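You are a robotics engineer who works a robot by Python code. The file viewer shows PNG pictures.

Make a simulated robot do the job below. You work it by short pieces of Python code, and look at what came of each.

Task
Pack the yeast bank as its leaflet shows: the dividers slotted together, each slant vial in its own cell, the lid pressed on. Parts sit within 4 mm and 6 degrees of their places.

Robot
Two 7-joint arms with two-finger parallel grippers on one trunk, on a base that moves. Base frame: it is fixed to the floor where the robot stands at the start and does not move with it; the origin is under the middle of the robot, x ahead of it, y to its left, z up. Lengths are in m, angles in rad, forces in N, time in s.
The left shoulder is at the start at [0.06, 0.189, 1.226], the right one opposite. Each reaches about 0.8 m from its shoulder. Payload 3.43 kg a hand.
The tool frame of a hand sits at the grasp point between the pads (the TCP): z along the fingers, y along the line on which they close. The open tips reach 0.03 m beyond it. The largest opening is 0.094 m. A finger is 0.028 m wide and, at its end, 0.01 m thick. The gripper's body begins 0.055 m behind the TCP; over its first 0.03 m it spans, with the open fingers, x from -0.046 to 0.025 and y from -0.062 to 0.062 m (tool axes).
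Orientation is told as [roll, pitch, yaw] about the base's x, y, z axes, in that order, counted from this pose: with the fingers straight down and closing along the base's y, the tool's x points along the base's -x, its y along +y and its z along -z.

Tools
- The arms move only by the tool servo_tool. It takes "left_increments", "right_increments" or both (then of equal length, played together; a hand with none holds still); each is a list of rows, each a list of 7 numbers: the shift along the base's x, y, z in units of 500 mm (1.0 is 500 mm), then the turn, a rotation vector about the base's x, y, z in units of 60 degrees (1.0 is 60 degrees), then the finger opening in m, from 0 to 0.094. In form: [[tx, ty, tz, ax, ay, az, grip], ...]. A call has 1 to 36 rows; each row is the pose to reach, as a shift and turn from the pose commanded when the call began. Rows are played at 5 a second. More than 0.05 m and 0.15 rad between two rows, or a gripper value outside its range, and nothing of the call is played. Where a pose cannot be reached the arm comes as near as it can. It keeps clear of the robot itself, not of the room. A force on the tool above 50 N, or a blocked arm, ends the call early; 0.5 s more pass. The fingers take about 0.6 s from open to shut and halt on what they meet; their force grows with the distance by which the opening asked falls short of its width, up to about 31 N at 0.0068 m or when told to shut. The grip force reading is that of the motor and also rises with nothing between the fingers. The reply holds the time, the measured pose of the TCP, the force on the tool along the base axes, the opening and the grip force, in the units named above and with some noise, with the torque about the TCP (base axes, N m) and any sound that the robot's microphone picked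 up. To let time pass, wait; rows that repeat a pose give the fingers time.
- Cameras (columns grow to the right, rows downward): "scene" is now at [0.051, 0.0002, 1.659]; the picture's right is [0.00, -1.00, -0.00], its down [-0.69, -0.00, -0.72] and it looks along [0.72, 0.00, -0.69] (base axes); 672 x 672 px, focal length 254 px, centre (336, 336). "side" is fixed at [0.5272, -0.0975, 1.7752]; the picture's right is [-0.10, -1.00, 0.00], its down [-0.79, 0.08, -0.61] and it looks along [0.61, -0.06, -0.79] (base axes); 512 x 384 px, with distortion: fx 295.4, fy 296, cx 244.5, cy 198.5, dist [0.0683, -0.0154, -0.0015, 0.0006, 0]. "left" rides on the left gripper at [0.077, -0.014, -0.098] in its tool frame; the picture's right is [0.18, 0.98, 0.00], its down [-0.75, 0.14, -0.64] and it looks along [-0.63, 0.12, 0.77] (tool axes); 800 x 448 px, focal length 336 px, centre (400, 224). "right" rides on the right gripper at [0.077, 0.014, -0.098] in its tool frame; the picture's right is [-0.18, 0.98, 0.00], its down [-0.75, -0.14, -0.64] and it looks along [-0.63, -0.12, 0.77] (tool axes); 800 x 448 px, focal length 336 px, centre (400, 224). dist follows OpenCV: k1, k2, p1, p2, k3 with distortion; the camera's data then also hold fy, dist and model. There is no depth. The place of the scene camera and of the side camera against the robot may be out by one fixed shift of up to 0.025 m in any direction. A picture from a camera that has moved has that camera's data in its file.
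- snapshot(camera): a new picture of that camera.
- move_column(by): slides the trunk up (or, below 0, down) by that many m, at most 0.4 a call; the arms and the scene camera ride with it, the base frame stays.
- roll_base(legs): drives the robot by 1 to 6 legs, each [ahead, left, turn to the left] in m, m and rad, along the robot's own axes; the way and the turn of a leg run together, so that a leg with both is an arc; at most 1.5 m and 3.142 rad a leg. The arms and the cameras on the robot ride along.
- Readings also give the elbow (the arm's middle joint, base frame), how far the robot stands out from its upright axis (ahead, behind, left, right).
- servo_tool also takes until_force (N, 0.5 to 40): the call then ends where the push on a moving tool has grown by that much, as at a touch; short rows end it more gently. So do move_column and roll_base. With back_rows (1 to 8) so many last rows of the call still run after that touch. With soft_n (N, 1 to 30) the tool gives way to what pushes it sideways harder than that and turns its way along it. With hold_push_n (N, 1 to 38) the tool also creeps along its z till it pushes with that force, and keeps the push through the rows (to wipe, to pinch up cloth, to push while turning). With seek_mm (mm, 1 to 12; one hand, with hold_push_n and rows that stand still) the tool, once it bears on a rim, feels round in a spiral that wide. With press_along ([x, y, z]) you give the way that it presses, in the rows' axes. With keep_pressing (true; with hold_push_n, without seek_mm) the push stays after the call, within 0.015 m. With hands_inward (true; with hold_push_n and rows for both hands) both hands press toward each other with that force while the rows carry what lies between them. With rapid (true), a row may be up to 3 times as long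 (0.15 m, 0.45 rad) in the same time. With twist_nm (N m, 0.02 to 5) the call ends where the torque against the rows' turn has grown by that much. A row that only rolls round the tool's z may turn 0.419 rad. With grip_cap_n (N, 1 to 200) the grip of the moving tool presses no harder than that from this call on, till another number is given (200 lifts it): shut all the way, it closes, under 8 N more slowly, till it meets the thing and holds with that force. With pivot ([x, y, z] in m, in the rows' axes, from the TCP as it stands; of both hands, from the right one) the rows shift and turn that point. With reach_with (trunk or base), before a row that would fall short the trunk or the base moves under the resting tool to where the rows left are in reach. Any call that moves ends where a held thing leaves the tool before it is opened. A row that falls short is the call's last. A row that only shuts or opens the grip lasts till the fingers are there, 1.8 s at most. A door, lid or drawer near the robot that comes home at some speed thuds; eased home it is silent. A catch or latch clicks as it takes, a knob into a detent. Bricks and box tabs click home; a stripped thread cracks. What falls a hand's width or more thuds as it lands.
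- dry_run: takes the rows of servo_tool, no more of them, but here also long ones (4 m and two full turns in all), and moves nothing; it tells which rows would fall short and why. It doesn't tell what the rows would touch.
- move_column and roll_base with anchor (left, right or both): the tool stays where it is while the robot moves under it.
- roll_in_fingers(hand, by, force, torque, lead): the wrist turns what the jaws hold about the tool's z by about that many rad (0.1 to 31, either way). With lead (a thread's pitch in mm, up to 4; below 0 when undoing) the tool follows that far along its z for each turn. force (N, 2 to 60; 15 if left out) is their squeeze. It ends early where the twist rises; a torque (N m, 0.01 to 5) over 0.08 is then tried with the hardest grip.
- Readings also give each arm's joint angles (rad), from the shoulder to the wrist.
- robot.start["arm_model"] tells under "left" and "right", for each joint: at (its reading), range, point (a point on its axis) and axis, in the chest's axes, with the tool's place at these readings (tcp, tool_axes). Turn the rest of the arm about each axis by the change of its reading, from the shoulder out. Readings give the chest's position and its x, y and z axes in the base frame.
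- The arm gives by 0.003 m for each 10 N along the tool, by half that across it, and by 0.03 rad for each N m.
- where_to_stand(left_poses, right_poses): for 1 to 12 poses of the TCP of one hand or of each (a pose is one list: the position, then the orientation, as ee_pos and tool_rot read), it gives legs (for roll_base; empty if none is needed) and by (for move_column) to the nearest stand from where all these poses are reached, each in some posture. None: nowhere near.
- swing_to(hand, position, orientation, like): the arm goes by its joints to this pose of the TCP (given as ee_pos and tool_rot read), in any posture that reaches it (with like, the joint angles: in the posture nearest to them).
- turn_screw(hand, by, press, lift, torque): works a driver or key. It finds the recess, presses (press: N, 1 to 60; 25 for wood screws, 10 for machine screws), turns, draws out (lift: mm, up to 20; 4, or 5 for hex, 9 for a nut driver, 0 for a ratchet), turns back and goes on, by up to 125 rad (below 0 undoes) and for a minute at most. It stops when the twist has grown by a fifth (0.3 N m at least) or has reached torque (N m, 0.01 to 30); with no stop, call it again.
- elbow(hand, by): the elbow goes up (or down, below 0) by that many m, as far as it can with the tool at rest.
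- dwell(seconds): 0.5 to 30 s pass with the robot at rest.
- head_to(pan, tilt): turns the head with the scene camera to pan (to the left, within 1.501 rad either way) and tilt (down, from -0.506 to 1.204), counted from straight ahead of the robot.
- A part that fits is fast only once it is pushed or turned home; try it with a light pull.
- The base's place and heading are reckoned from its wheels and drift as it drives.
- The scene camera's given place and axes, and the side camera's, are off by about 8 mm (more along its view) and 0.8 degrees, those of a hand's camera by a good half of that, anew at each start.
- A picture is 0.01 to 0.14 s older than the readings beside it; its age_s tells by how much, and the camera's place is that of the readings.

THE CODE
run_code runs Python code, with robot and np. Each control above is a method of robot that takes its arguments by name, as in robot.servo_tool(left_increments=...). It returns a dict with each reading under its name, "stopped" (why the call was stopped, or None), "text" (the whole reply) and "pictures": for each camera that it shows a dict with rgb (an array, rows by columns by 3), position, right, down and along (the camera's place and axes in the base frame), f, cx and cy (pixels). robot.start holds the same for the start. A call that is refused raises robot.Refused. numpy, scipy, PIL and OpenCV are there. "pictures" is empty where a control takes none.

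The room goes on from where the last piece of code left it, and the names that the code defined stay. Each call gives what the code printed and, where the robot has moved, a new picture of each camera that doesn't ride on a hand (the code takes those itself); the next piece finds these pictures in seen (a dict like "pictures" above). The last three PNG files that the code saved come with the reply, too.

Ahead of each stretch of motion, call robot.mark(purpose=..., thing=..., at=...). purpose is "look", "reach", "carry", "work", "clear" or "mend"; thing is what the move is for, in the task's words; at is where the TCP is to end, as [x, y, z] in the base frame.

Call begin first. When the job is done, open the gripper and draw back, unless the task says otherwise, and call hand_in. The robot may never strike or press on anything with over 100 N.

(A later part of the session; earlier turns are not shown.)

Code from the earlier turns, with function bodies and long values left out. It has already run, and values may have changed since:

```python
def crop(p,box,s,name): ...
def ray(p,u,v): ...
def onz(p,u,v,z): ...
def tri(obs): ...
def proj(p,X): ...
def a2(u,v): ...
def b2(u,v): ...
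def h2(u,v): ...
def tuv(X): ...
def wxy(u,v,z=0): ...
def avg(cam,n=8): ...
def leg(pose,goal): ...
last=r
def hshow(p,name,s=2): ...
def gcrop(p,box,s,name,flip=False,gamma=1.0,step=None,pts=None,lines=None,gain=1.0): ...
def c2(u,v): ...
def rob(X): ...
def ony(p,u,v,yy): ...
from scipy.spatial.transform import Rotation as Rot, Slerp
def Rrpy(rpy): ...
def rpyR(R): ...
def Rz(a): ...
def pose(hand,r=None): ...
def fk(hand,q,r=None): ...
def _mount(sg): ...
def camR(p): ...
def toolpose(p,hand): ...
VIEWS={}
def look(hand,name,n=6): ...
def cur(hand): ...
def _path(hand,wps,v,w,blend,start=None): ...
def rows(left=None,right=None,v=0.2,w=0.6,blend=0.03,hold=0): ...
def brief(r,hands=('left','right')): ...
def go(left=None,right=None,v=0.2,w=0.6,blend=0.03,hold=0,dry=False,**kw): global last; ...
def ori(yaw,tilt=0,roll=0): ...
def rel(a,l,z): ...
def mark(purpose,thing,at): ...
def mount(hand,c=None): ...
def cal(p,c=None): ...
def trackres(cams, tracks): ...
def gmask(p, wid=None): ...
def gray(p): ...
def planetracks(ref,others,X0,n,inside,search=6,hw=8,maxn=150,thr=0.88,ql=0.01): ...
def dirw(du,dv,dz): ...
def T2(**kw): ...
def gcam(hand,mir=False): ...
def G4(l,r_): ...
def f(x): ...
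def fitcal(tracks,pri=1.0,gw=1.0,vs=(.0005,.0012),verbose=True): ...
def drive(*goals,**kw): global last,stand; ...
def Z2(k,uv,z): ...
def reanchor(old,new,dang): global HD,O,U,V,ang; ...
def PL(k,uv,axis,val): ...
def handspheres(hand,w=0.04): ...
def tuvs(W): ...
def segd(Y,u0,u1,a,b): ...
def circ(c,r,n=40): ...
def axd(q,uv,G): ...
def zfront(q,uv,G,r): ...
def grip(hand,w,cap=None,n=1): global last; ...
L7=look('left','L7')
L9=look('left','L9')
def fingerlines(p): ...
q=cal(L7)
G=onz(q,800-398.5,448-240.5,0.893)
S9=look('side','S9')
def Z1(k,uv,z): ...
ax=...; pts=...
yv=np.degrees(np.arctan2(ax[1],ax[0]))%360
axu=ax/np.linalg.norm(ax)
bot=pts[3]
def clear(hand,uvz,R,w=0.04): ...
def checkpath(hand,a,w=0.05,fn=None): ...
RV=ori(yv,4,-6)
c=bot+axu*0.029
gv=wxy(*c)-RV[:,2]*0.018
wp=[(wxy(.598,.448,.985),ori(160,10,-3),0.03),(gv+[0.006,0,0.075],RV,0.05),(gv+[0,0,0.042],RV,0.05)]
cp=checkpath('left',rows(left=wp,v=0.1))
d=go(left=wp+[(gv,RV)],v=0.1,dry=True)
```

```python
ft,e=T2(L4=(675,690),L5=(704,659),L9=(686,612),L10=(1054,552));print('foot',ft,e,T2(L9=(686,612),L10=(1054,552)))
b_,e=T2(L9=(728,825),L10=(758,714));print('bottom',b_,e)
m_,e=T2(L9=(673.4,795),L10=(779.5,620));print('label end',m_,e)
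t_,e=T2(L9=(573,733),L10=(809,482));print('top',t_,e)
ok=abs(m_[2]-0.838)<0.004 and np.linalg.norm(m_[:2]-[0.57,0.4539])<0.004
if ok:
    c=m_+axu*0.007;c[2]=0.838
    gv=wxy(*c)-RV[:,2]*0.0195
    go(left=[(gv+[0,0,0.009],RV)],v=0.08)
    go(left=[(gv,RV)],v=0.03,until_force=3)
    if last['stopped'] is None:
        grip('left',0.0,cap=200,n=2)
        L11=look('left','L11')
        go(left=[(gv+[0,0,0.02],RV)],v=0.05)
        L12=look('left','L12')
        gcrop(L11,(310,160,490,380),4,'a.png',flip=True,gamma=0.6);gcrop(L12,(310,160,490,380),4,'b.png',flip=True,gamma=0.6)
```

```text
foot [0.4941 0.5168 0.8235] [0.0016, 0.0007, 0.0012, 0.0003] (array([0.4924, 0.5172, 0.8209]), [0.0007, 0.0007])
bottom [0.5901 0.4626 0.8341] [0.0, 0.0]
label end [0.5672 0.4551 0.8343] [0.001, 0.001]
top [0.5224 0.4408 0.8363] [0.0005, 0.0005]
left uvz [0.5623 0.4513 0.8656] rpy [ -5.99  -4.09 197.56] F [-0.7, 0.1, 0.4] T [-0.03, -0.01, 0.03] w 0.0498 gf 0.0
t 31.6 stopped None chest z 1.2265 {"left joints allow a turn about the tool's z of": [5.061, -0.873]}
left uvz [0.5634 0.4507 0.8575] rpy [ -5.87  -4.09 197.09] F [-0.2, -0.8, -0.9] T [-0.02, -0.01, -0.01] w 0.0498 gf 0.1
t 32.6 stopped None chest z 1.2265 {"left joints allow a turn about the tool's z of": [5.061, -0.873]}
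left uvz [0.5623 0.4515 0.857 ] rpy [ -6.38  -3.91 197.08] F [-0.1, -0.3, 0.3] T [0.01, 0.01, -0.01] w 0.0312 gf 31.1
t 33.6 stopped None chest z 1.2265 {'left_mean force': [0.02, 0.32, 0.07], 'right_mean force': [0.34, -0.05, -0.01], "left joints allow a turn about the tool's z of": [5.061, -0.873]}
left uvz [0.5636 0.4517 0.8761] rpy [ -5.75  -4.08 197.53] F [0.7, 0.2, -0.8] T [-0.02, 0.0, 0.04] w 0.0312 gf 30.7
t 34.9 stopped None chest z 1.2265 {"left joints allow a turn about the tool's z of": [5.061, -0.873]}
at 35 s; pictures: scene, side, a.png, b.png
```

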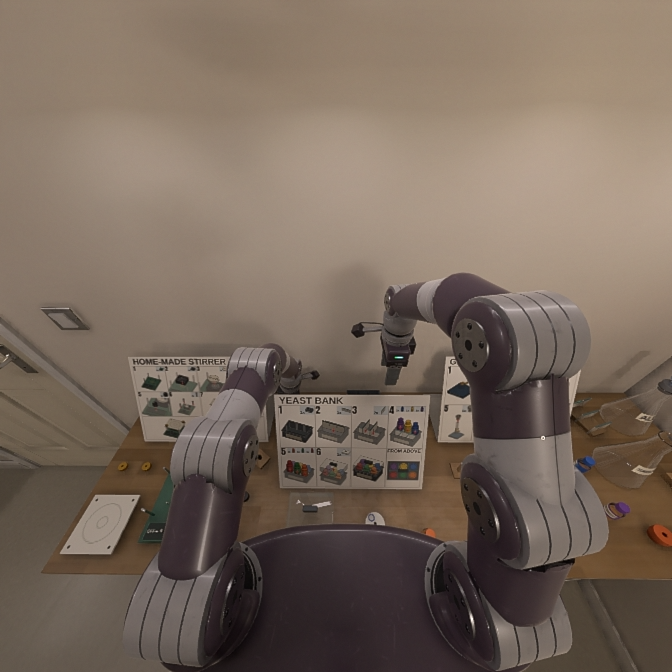

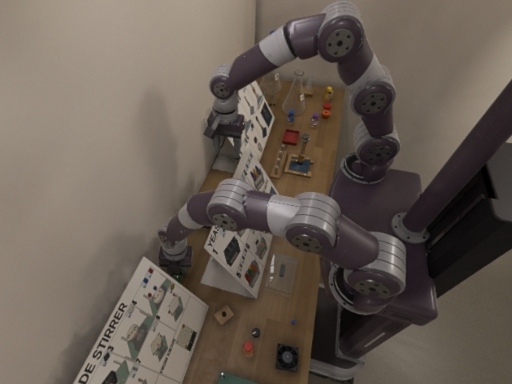

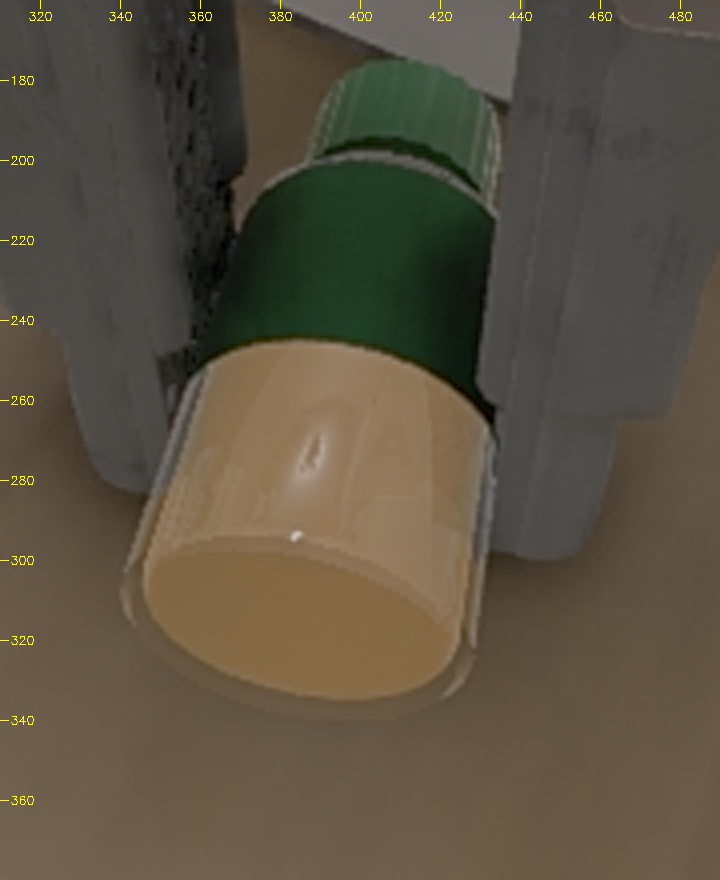

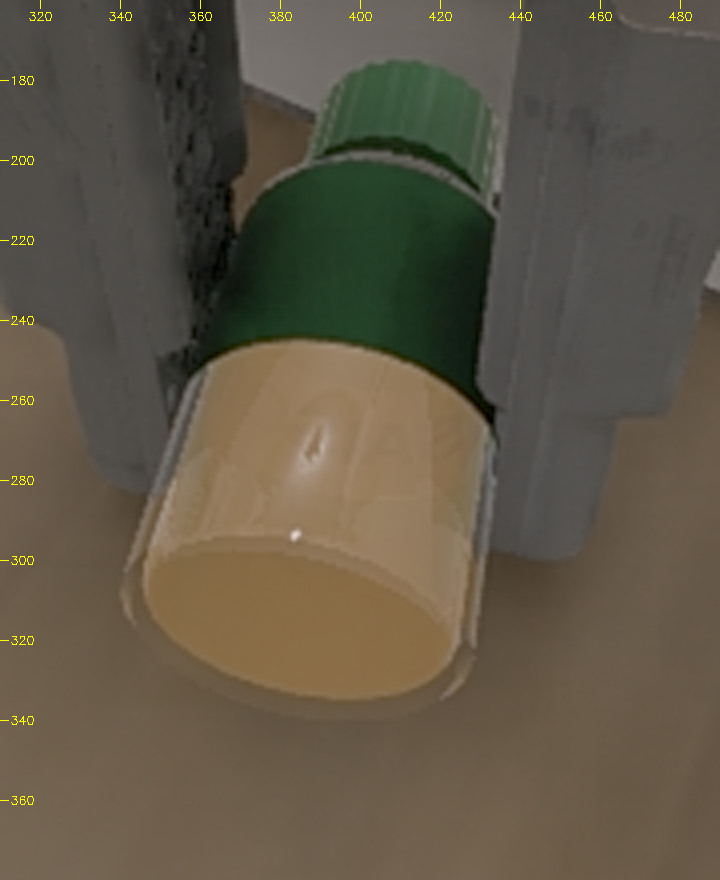

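```python
wp=[(wxy(.575,.445,0.97),ori(yv,4,-6)),(wxy(.575,.43,1.09),ori(185,4,-8)),(wxy(.565,.385,1.16),ori(165,8,-8)),(wxy(.545,.32,1.16),ori(140,12,-5))]
cp=checkpath('left',rows(left=wp,v=0.15),0.032);print(cp)
d=go(left=wp,v=0.15,dry=True)
if min(cp.values())>0.015 and 'every row' in d['text']:
    mark('carry','green slant vial',wxy(.50,.22,1.14))
    go(left=wp,v=0.15)
    if last['stopped'] is None and last['left_gripper_width']>0.028:
        a=dict(left=[(wxy(.50,.22,1.14),ori(60,20))],right=[(wxy(.84,.41,1.10),ori(0),0.04),(wxy(.83,.434,1.03),ori(0)),(wxy(.8245,.43,0.935),ori(0),0.034)],v=0.14)
        cp=checkpath('right',rows(**a),0.05);print(cp)
        d=go(dry=True,**a)
        if 'every row' in d['text'] and min(cp.values())>0.015:
            mark('reach','yeast bank box',wxy(.8245,.423,.868))
            go(**a)
            R6=look('right','R6');L13=look('left','L13')
            hshow(R6,'a.png');hshow(L13,'b.png')
            print(tuvs(fk('right',last['right_joint angles'])[0]))
```

```text
{'wall': 0.022, 'l2': 0.038, 'strut': 0.072, 'l1': 0.03}
16 rows every row is in reach
left uvz [0.5455 0.3182 1.1614] rpy [ -5.06 -11.82 140.1 ] F [0.2, -0.3, -0.5] T [0.01, -0.02, 0.02] w 0.0312 gf 30.9
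t 38.5 stopped None chest z 1.2262 {"left joints allow a turn about the tool's z of": [4.014, -1.92]}
{'wall': 0.045, 'l2': 0.024, 'strut': 0.069, 'l1': 0.219}
14 rows every row is in reach
left uvz [0.5002 0.2225 1.1407] rpy [ -0.14 -19.84  60.15] F [-0.2, -0.5, 0.5] T [-0.01, -0.03, -0.03] w 0.0312 gf 31.0
right uvz [0.8241 0.4302 0.9334] rpy [ 0.02 -0.09 -0.1 ] F [0.2, -0.1, 0.5] T [0.03, 0.0, 0.0] w 0.0339 gf 0.1
t 41.9 stopped None chest z 1.2281 {"left joints allow a turn about the tool's z of": [1.571, -4.538], "right joints allow a turn about the tool's z of": [1.222, -4.712]}
[[ 0.9284 -0.0449  1.1286]
 [ 0.9283 -0.045   1.2286]
 [ 0.8997  0.0858  1.3139]
 [ 0.8654  0.2434  1.3341]
 [ 0.8485  0.3213  1.2857]
 [ 0.8251  0.4292  1.1386]
 [ 0.825   0.4292  1.0686]
 [ 0.825   0.4294  0.9336]]
at 42 s; pictures: scene, side, a.png, b.png
```

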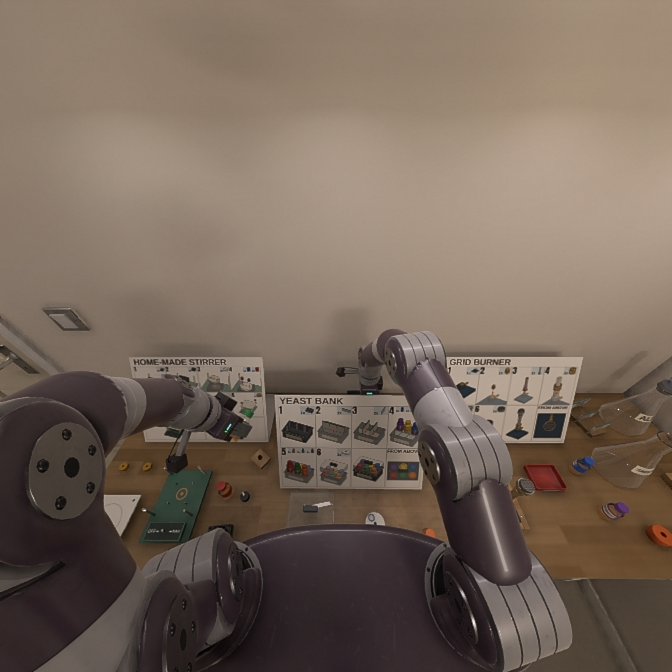

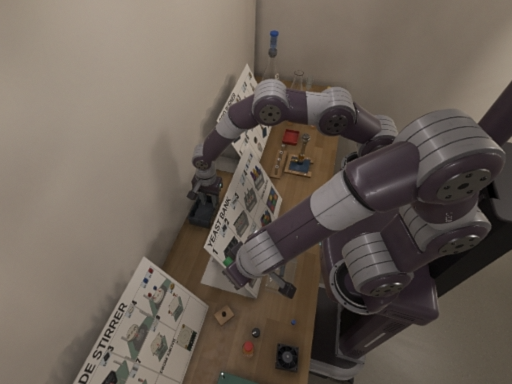

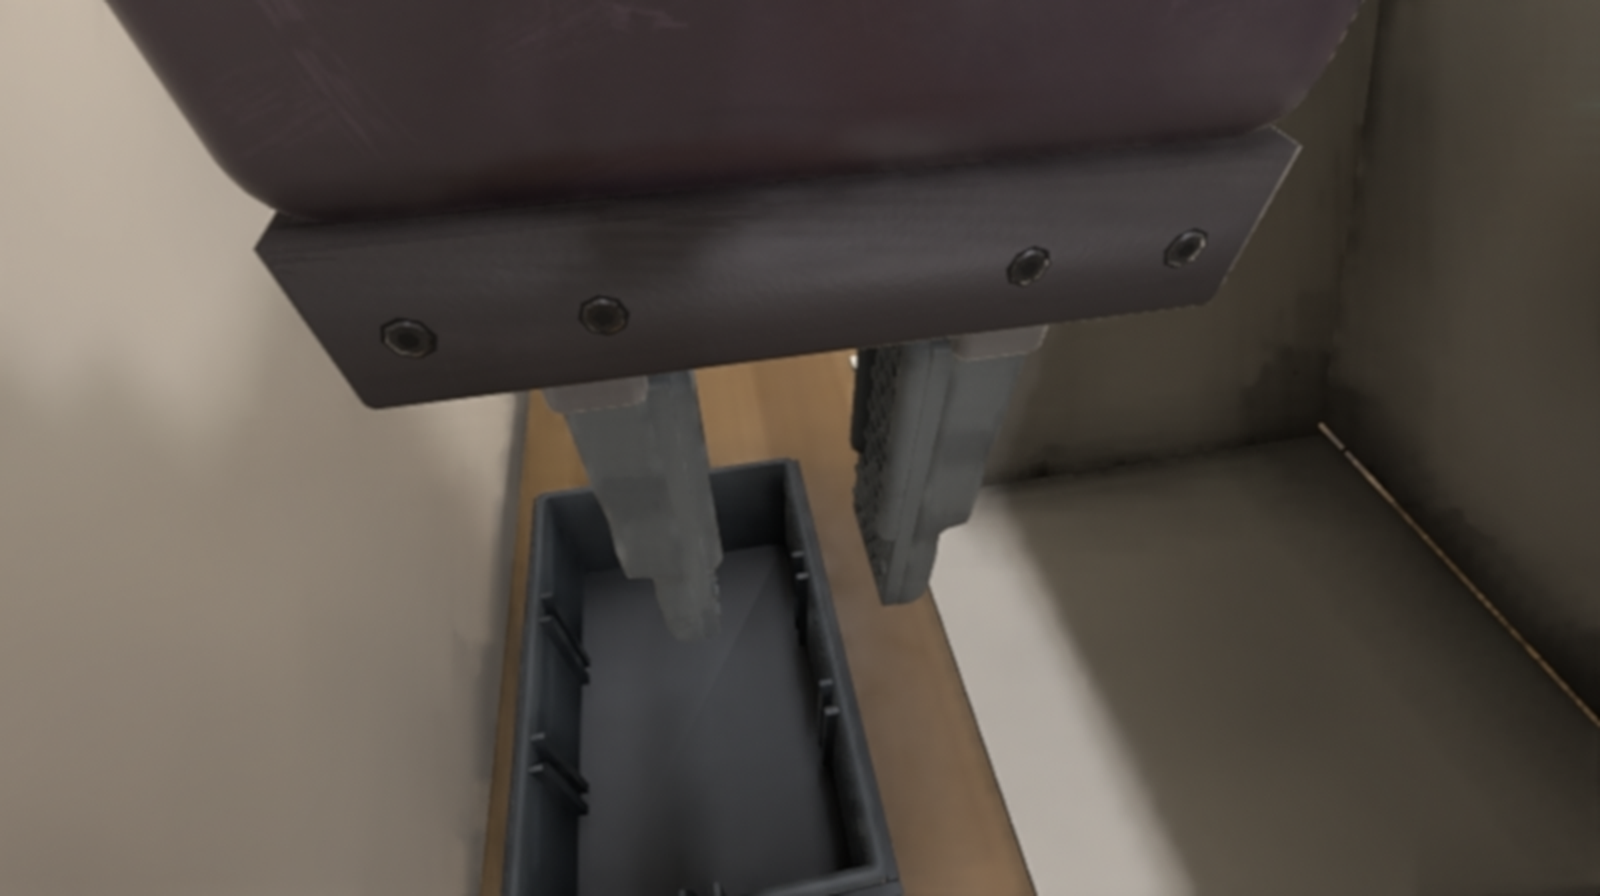

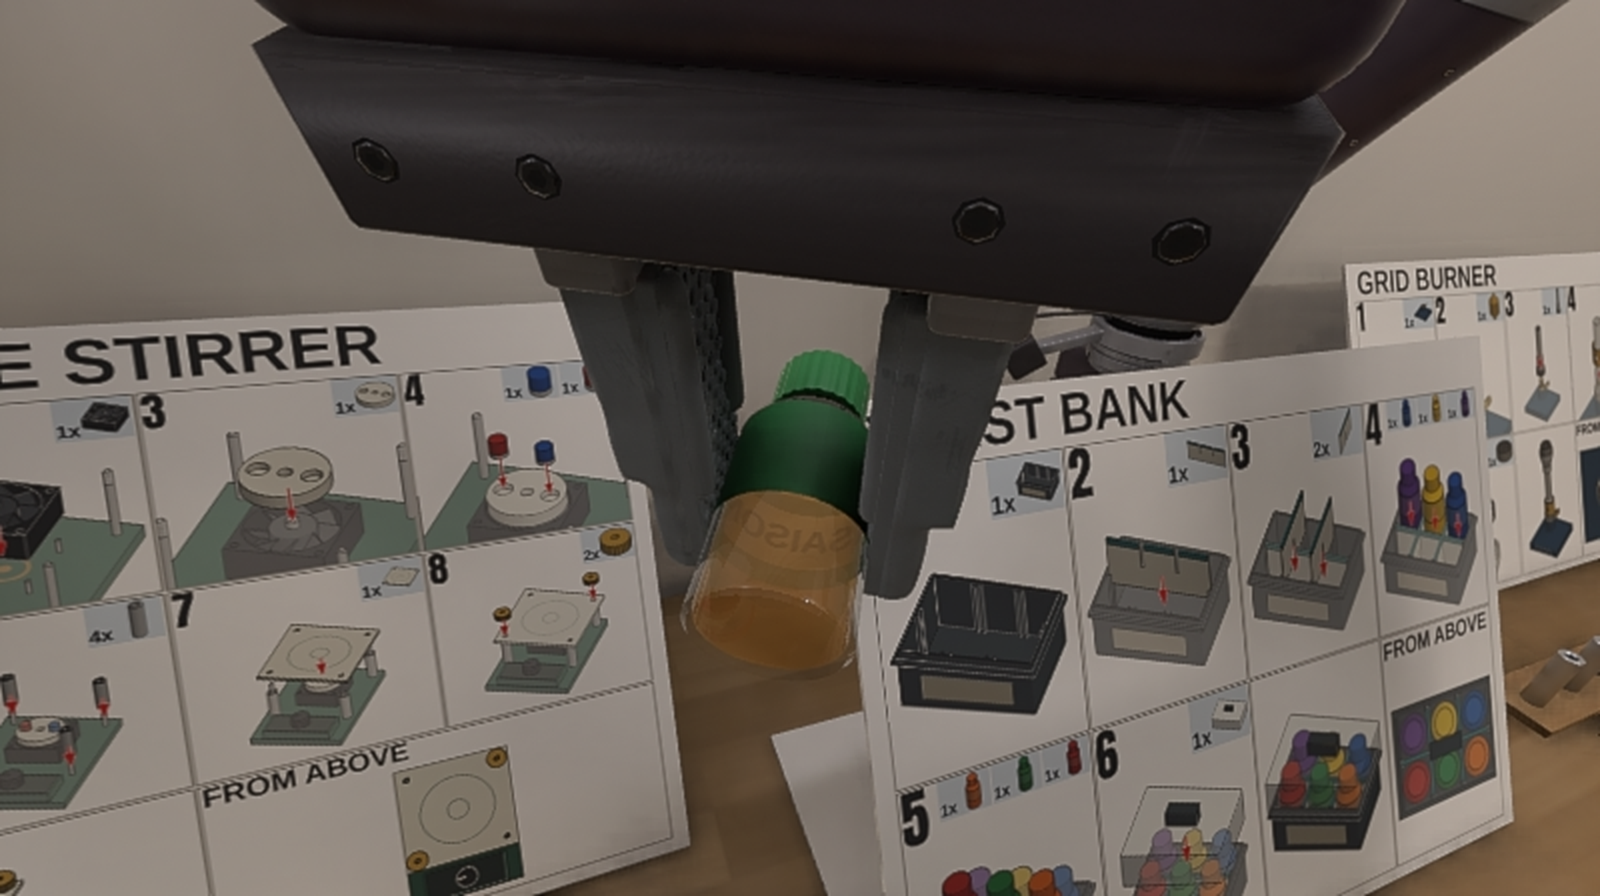

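```python
gcrop(R6,(240,215,470,448),6,'a.png',flip=True,gamma=0.6,gain=1.5)
gcrop(L13,(435,215,700,365),6,'b.png',flip=True,gamma=0.7)
C6=look('scene','C6');gcrop(C6,(560,360,672,560),7,'c.png',gamma=0.8)
print(last['left_joint angles'],tuvs(fk('left',last['left_joint angles'])[0]))
```

```text
[0.387, -0.332, 0.616, 2.173, 0.557, 0.538, -1.377] [[ 0.5507 -0.0474  1.1284]
 [ 0.5506 -0.0475  1.2284]
 [ 0.5704 -0.0952  1.3785]
 [ 0.5405 -0.0235  1.5212]
 [ 0.5093  0.0519  1.4761]
 [ 0.4647  0.1593  1.3336]
 [ 0.4767  0.1799  1.2678]
 [ 0.4999  0.2197  1.1409]]
at 42 s; pictures: a.png, b.png, c.png
```

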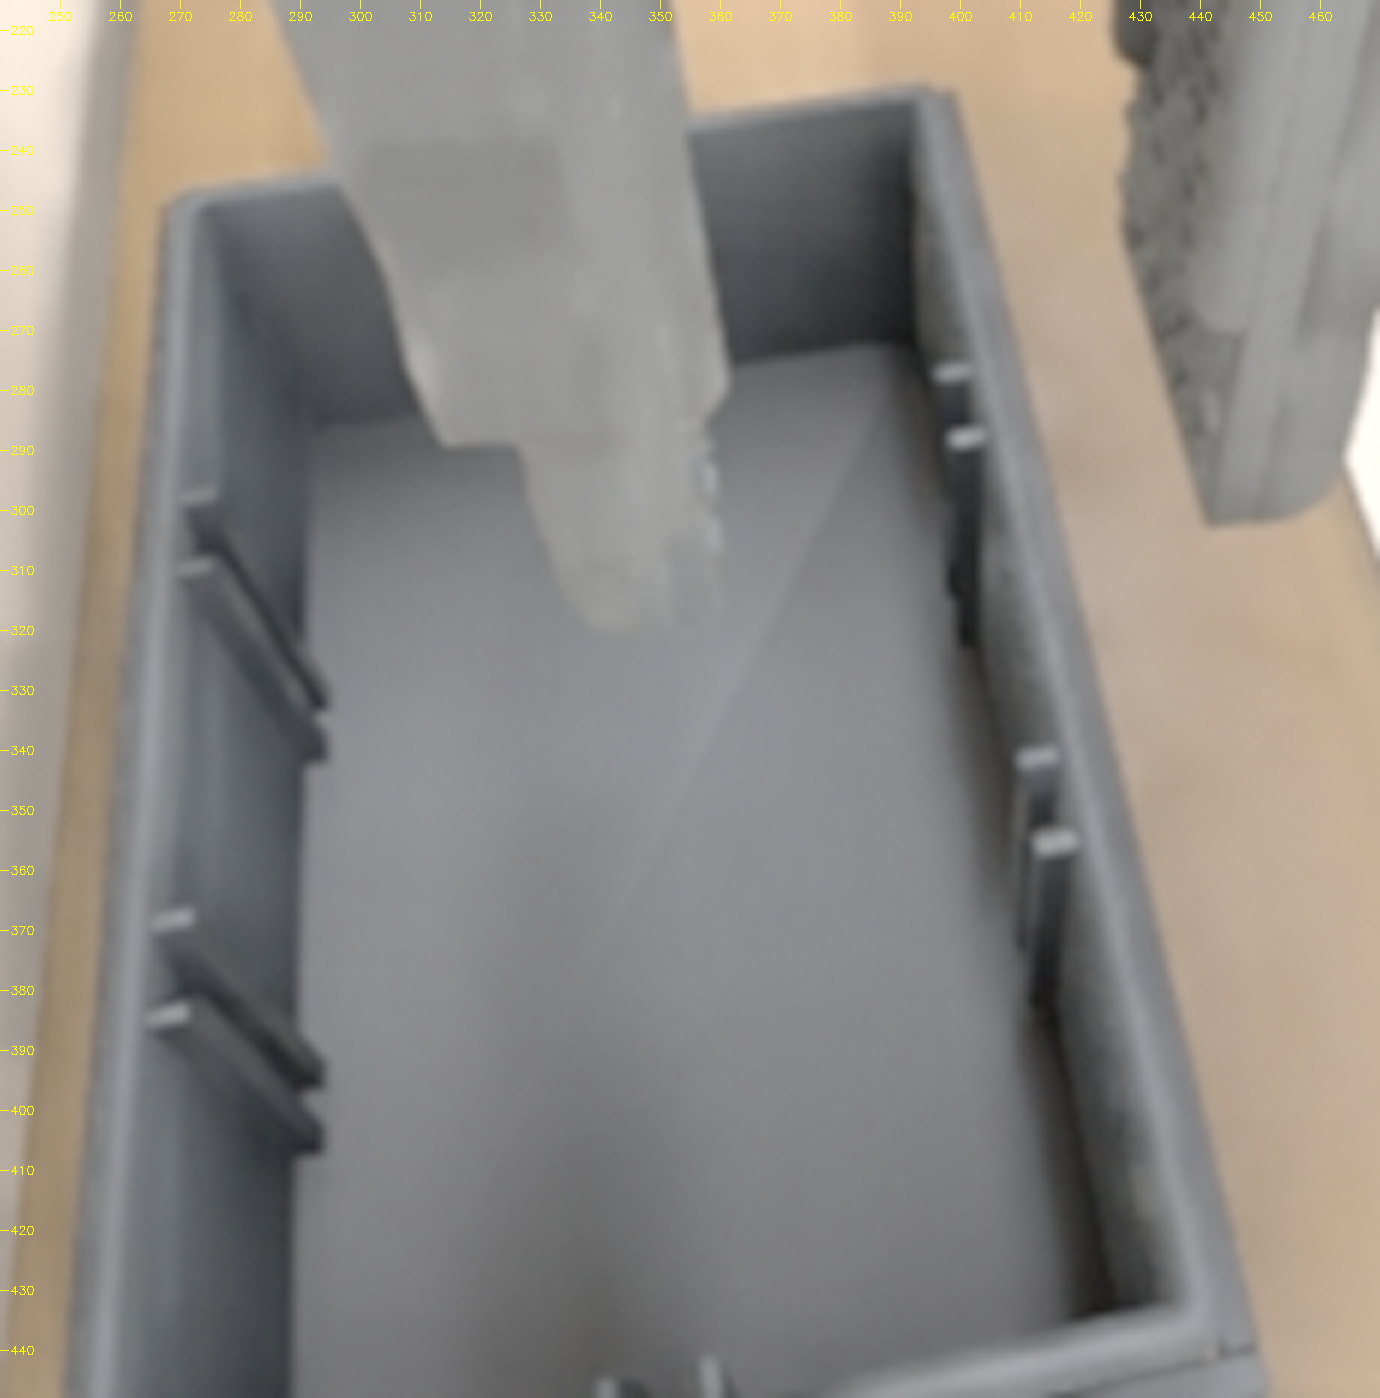

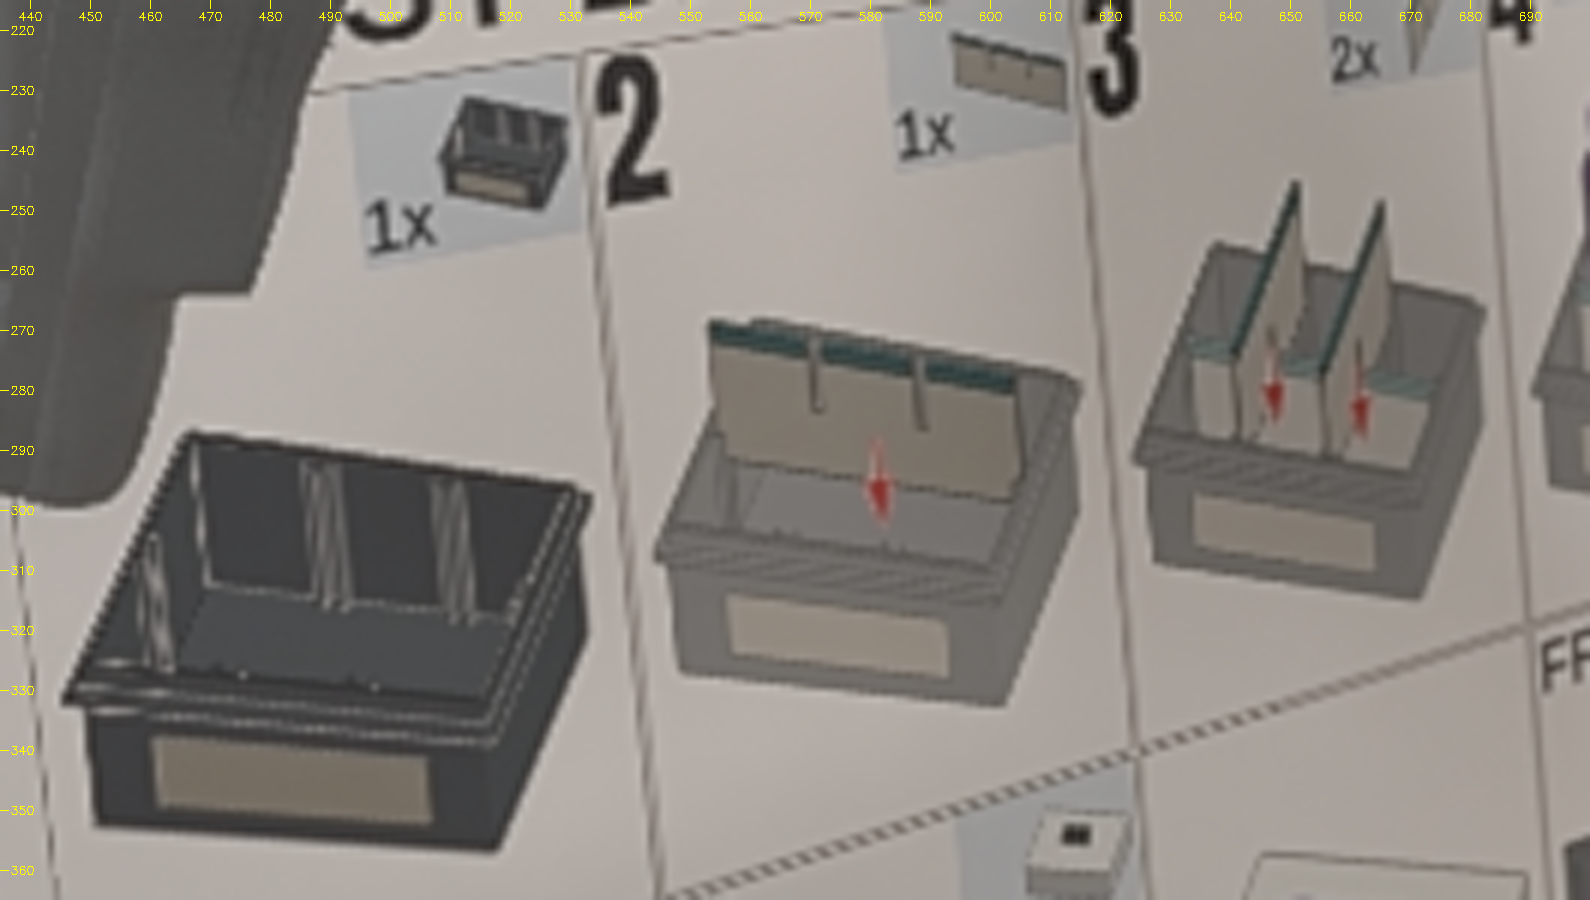

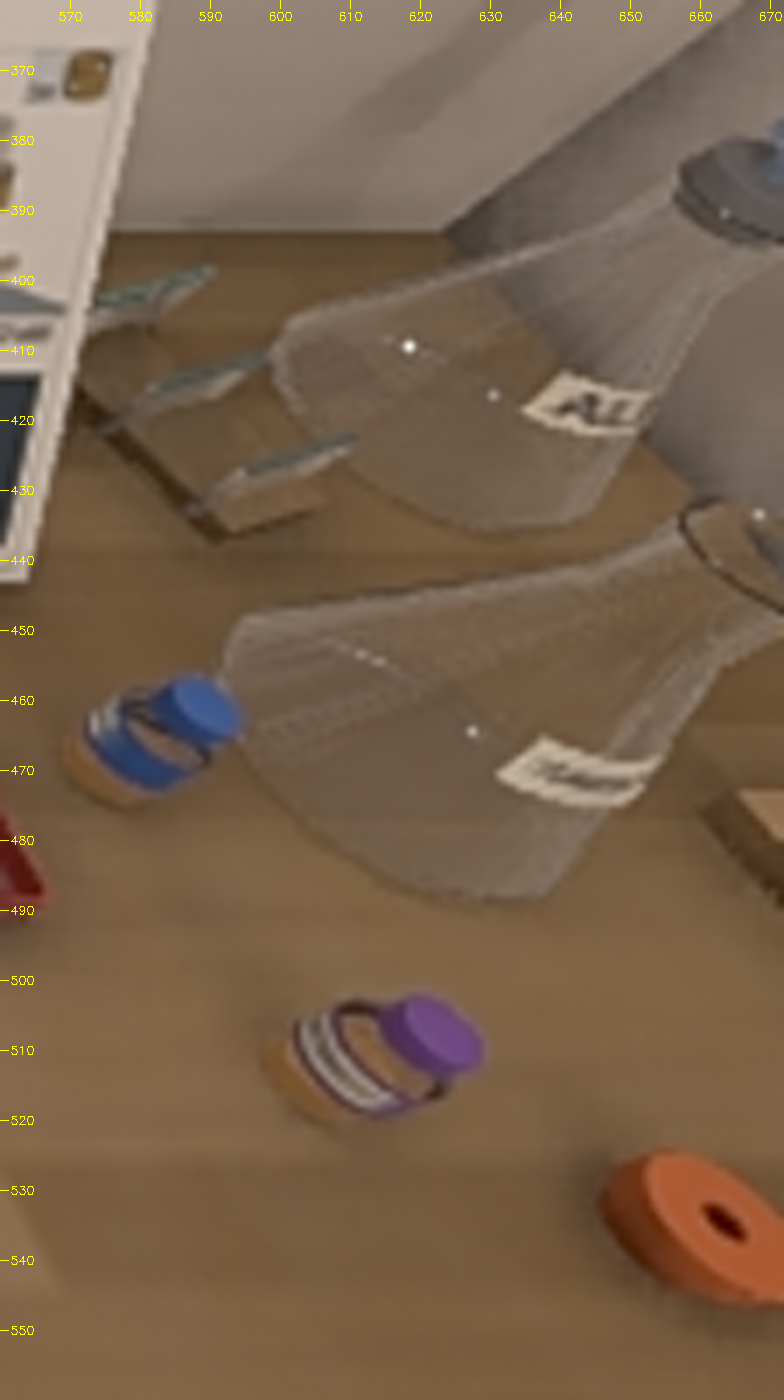

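```python
def T1(**kw): return T2(**{k:(2*v[0],2*v[1]) for k,v in kw.items()})
bk=[(268,384.3),(268.8,368.2),(272.5,309.7),(273.3,297.5)];fr=[(415.8,355.3),(412.8,341.2),(400.7,287.8),(398.7,277)]
for a,b in zip(bk,[(580.8,392),(586.5,393),(616.5,399.5),(622.3,401)]):print(T1(R6=a,L4=b))
print('front rib',T1(R6=fr[3],R4=(325,443.3)))
print('inner far-back',T1(R6=(274,249.5),R4=(256,418.3)),'inner far-front',T1(R6=(392.3,232),R4=(326.3,406.3)))
print('floor far-back',T1(R6=(293,286),R4=(268,427),L4=(636.5,424.5)))
zr=0.858
for a in bk+fr:print(Z1('R6',a,zr))
for z in (0.860,0.863):print(z,[Z1('R6',a,z) for a in ((274,249.5),(392.3,232),(437.5,432.5),(259.5,440),(442.8,438.5),(255.5,440))])
print([Z1('R6',a,.823) for a in ((293,286),(388,272),(289,440))])
print('end ribs',Z1('R6',(341,446.5),zr),Z1('R6',(358.3,443),zr),Z1('R4',(287.5,415),zr),Z1('R4',(294.5,413.8),zr))
```

```text
(array([0.8003, 0.4956, 0.8718]), [0.0003, 0.0003])
(array([0.8071, 0.4958, 0.8719]), [0.0008, 0.0008])
(array([0.8381, 0.4952, 0.873 ]), [0.0001, 0.0001])
(array([0.8448, 0.4951, 0.873 ]), [0.0006, 0.0006])
front rib (array([0.8465, 0.4253, 0.8716]), [0.0004, 0.0004])
inner far-back (array([0.8801, 0.4974, 0.8718]), [0.0003, 0.0003]) inner far-front (array([0.8802, 0.4235, 0.872 ]), [0.0006, 0.0006])
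floor far-back (array([0.8788, 0.4969, 0.8292]), [0.0011, 0.001, 0.0004])
[0.8052 0.4998 0.858 ]
[0.8131 0.5    0.858 ]
[0.8466 0.5    0.858 ]
[0.8546 0.5    0.858 ]
[0.8054 0.4235 0.858 ]
[0.8131 0.4235 0.858 ]
[0.8468 0.4238 0.858 ]
[0.8545 0.4236 0.858 ]
0.86 [array([0.8894, 0.5009, 0.86  ]), array([0.8894, 0.4216, 0.86  ]), array([0.7688, 0.4214, 0.86  ]), array([0.7809, 0.5014, 0.86  ]), array([0.7661, 0.4197, 0.86  ]), array([0.7812, 0.5032, 0.86  ])]
0.863 [array([0.887 , 0.4999, 0.863 ]), array([0.887 , 0.4219, 0.863 ]), array([0.7684, 0.4218, 0.863 ]), array([0.7803, 0.5004, 0.863 ]), array([0.7657, 0.42  , 0.863 ]), array([0.7806, 0.5022, 0.863 ])]
[array([0.8827, 0.4974, 0.823 ]), array([0.8815, 0.4271, 0.823 ]), array([0.7854, 0.4977, 0.823 ])]
end ribs [0.7719 0.4655 0.858 ] [0.7718 0.4577 0.858 ] [0.8815 0.4687 0.858 ] [0.8816 0.4612 0.858 ]
at 42 s; pictures: none, as the robot has not moved
```

```python
gb=wxy(.8422,.4224,.875)
mark('reach','yeast bank box',gb)
go(right=[(gb+[0,0,0.035],ori(0)),(gb,ori(0))],v=0.08,blend=0.015)
R7=look('right','R7')
if last['stopped'] is None and np.linalg.norm(last['right_contact_force'])<3:
    grip('right',0.0,n=2)
    R8=look('right','R8')
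    mark('carry','yeast bank box',wxy(1.36,.05,.875))
    go(right=[(gb+[0,0,0.015],ori(0))],v=0.03,until_force=8)
    R9=look('right','R9')
    gcrop(R8,(200,130,520,448),3,'a.png',flip=True,gamma=0.6,gain=1.5);gcrop(R9,(200,130,520,448),3,'b.png',flip=True,gamma=0.6,gain=1.5)
```

```text
right uvz [0.8435 0.4226 0.8752] rpy [-0.01 -0.01  0.06] F [-1.2, -0.6, -0.5] T [-0.02, 0.01, -0.01] w 0.0339 gf 0.1
t 43.7 stopped None chest z 1.2281 {"right joints allow a turn about the tool's z of": [1.222, -4.712]}
right uvz [0.8433 0.4226 0.8754] rpy [-0.02 -0.04  0.06] F [0.8, 0.2, 0.2] T [0.03, 0.0, -0.01] w 0.0083 gf 31.1
t 44.5 stopped None chest z 1.2281 {'left_mean force': [0.11, 0.07, -0.4], 'right_mean force': [0.18, -0.01, 0.08], "right joints allow a turn about the tool's z of": [1.222, -4.712]}
right uvz [0.8426 0.4217 0.8902] rpy [-0.08  0.08 -0.04] F [0.0, -0.5, -1.0] T [-0.03, 0.01, 0.0] w 0.0083 gf 31.3
t 45.8 stopped None chest z 1.2281 {"right joints allow a turn about the tool's z of": [1.222, -4.712]}
at 46 s; pictures: scene, side, a.png, b.png
```

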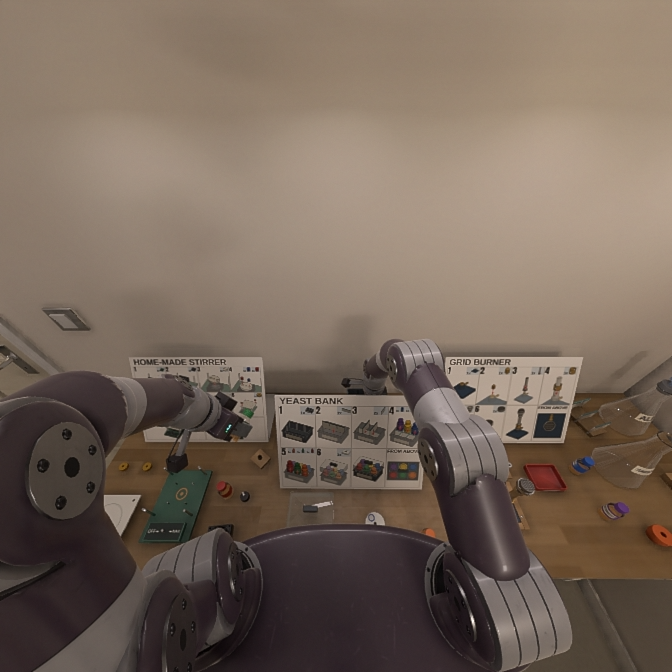

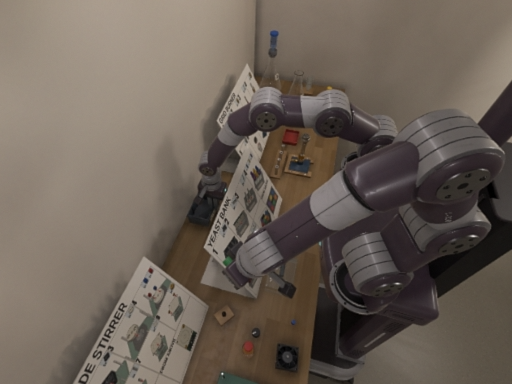

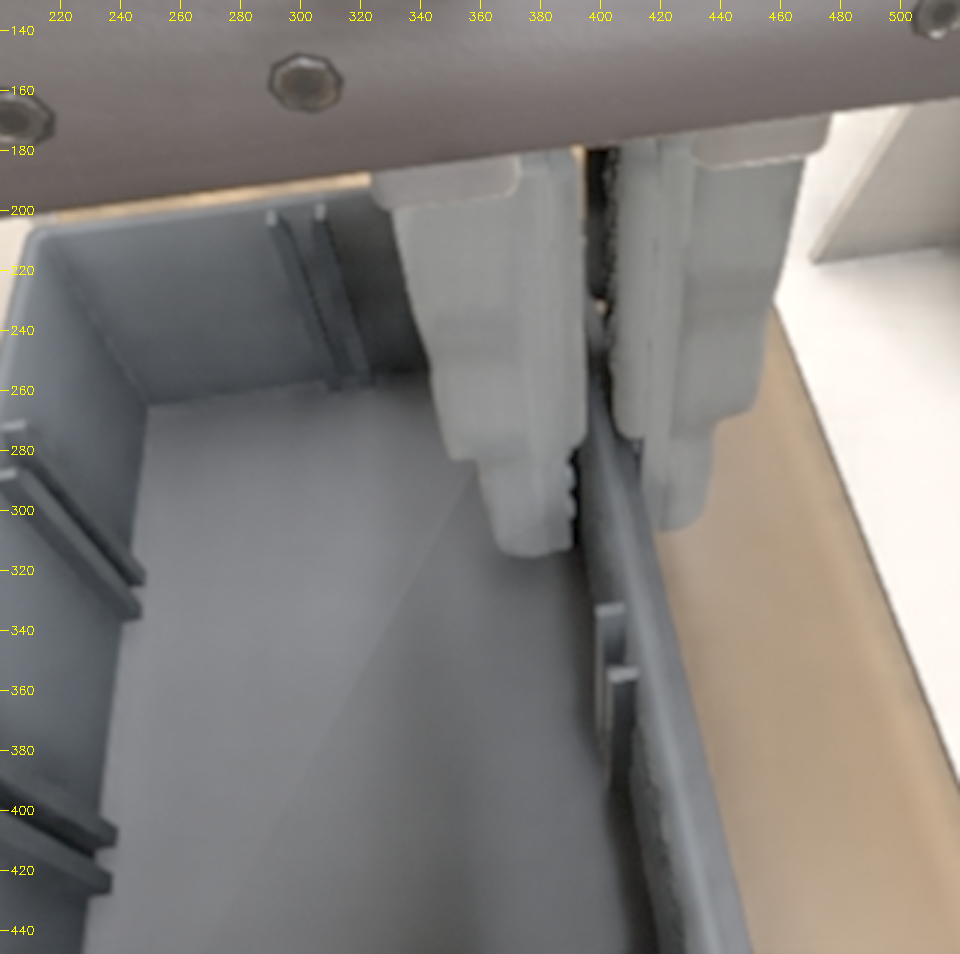

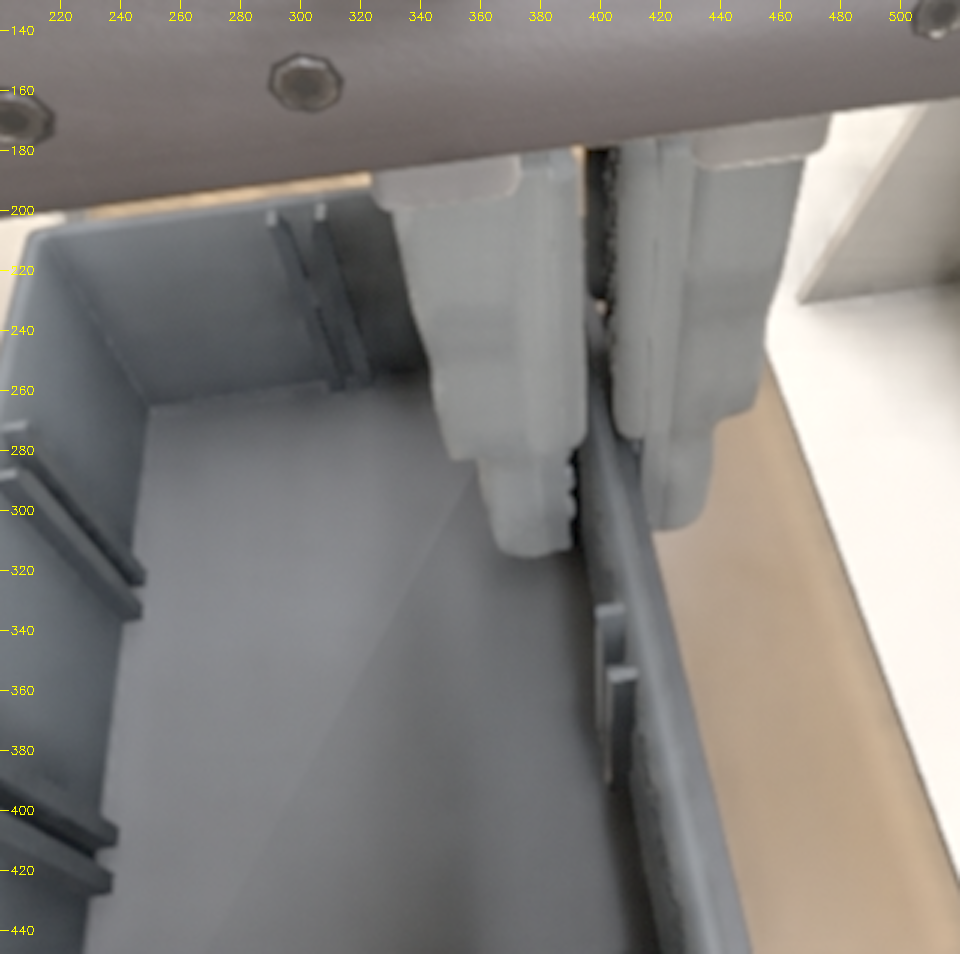

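```python
wp=[(wxy(.843,.419,1.05),ori(0)),(wxy(.85,.385,1.165),ori(0,0,6)),(wxy(.87,.30,1.175),ori(0,0,4))]
cp=checkpath('right',rows(right=wp,v=0.15),0.009);print(cp)
d=go(right=wp,v=0.15,dry=True)
if min(cp.values())>0.015 and 'every row' in d['text']:
    go(right=wp,v=0.15)
R10=look('right','R10');hshow(R10,'a.png')
for n,X_ in dict(l2tl=(.555,.338,1.08),l2tr=(.981,.336,1.08),disc=(.831,.1006,.831),sp1=(1.102,.238,.875),l2br=(.982,.186,.826)).items():print(n,proj(C6,wxy(*X_)))
for n,(uv,z) in dict(rackNF=((592,436),.83),rackFF=((606,432),.83),d1n=((595,427.5),.87),d1f=((611,422.3),.87),d2n=((582,416),.87),d2f=((598,410.5),.87),d3f=((590.5,398.5),.87),corner=((623.5,393),.82),purple=((623,507.5),.892),blue=((589.5,461),.892),scrap=((546,478),.83),bung=((663,534.5),.845),sp1=((464,464),.875),disc=((375,520),.831),burner=((526,486),.99)).items():print(n,tuv(onz(C6,*uv,z-0.012)))
gcrop(C6,(250,340,600,600),4,'b.png',gamma=0.8)
```

```text
{'wall': 0.056, 'l2': 0.029, 'strut': 0.045, 'l1': 0.237}
15 rows every row is in reach
right uvz [0.8688 0.3013 1.1752] rpy [ 4.22  0.11 -0.15] F [-0.1, -0.2, -1.6] T [-0.05, -0.02, 0.04] w 0.0083 gf 31.3
t 49.2 stopped None chest z 1.2291 {"right joints allow a turn about the tool's z of": [1.222, -4.712]}
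l2tl [[269.7453 389.8268]]
l2tr [[427.2672 391.8455]]
disc [[370.5415 517.5716]]
sp1 [[459.0751 459.4977]]
l2br [[418.8476 483.7402]]
rackNF [1.6076 0.3411 0.818 ]
rackFF [1.6661 0.3558 0.818 ]
d1n [1.5972 0.3515 0.858 ]
d1f [1.6648 0.3707 0.858 ]
d2n [1.5827 0.393  0.858 ]
d2f [1.6533 0.4147 0.858 ]
d3f [1.6616 0.4632 0.858 ]
corner [1.867 0.522 0.808]
purple [1.4873 0.12   0.88  ]
blue [1.4822 0.2359 0.88  ]
scrap [1.374 0.208 0.818]
bung [1.5883 0.0716 0.833 ]
sp1 [1.1178 0.2298 0.863 ]
disc [0.844  0.0975 0.819 ]
burner [1.1949 0.1398 0.978 ]
at 49 s; pictures: scene, side, a.png, b.png
```

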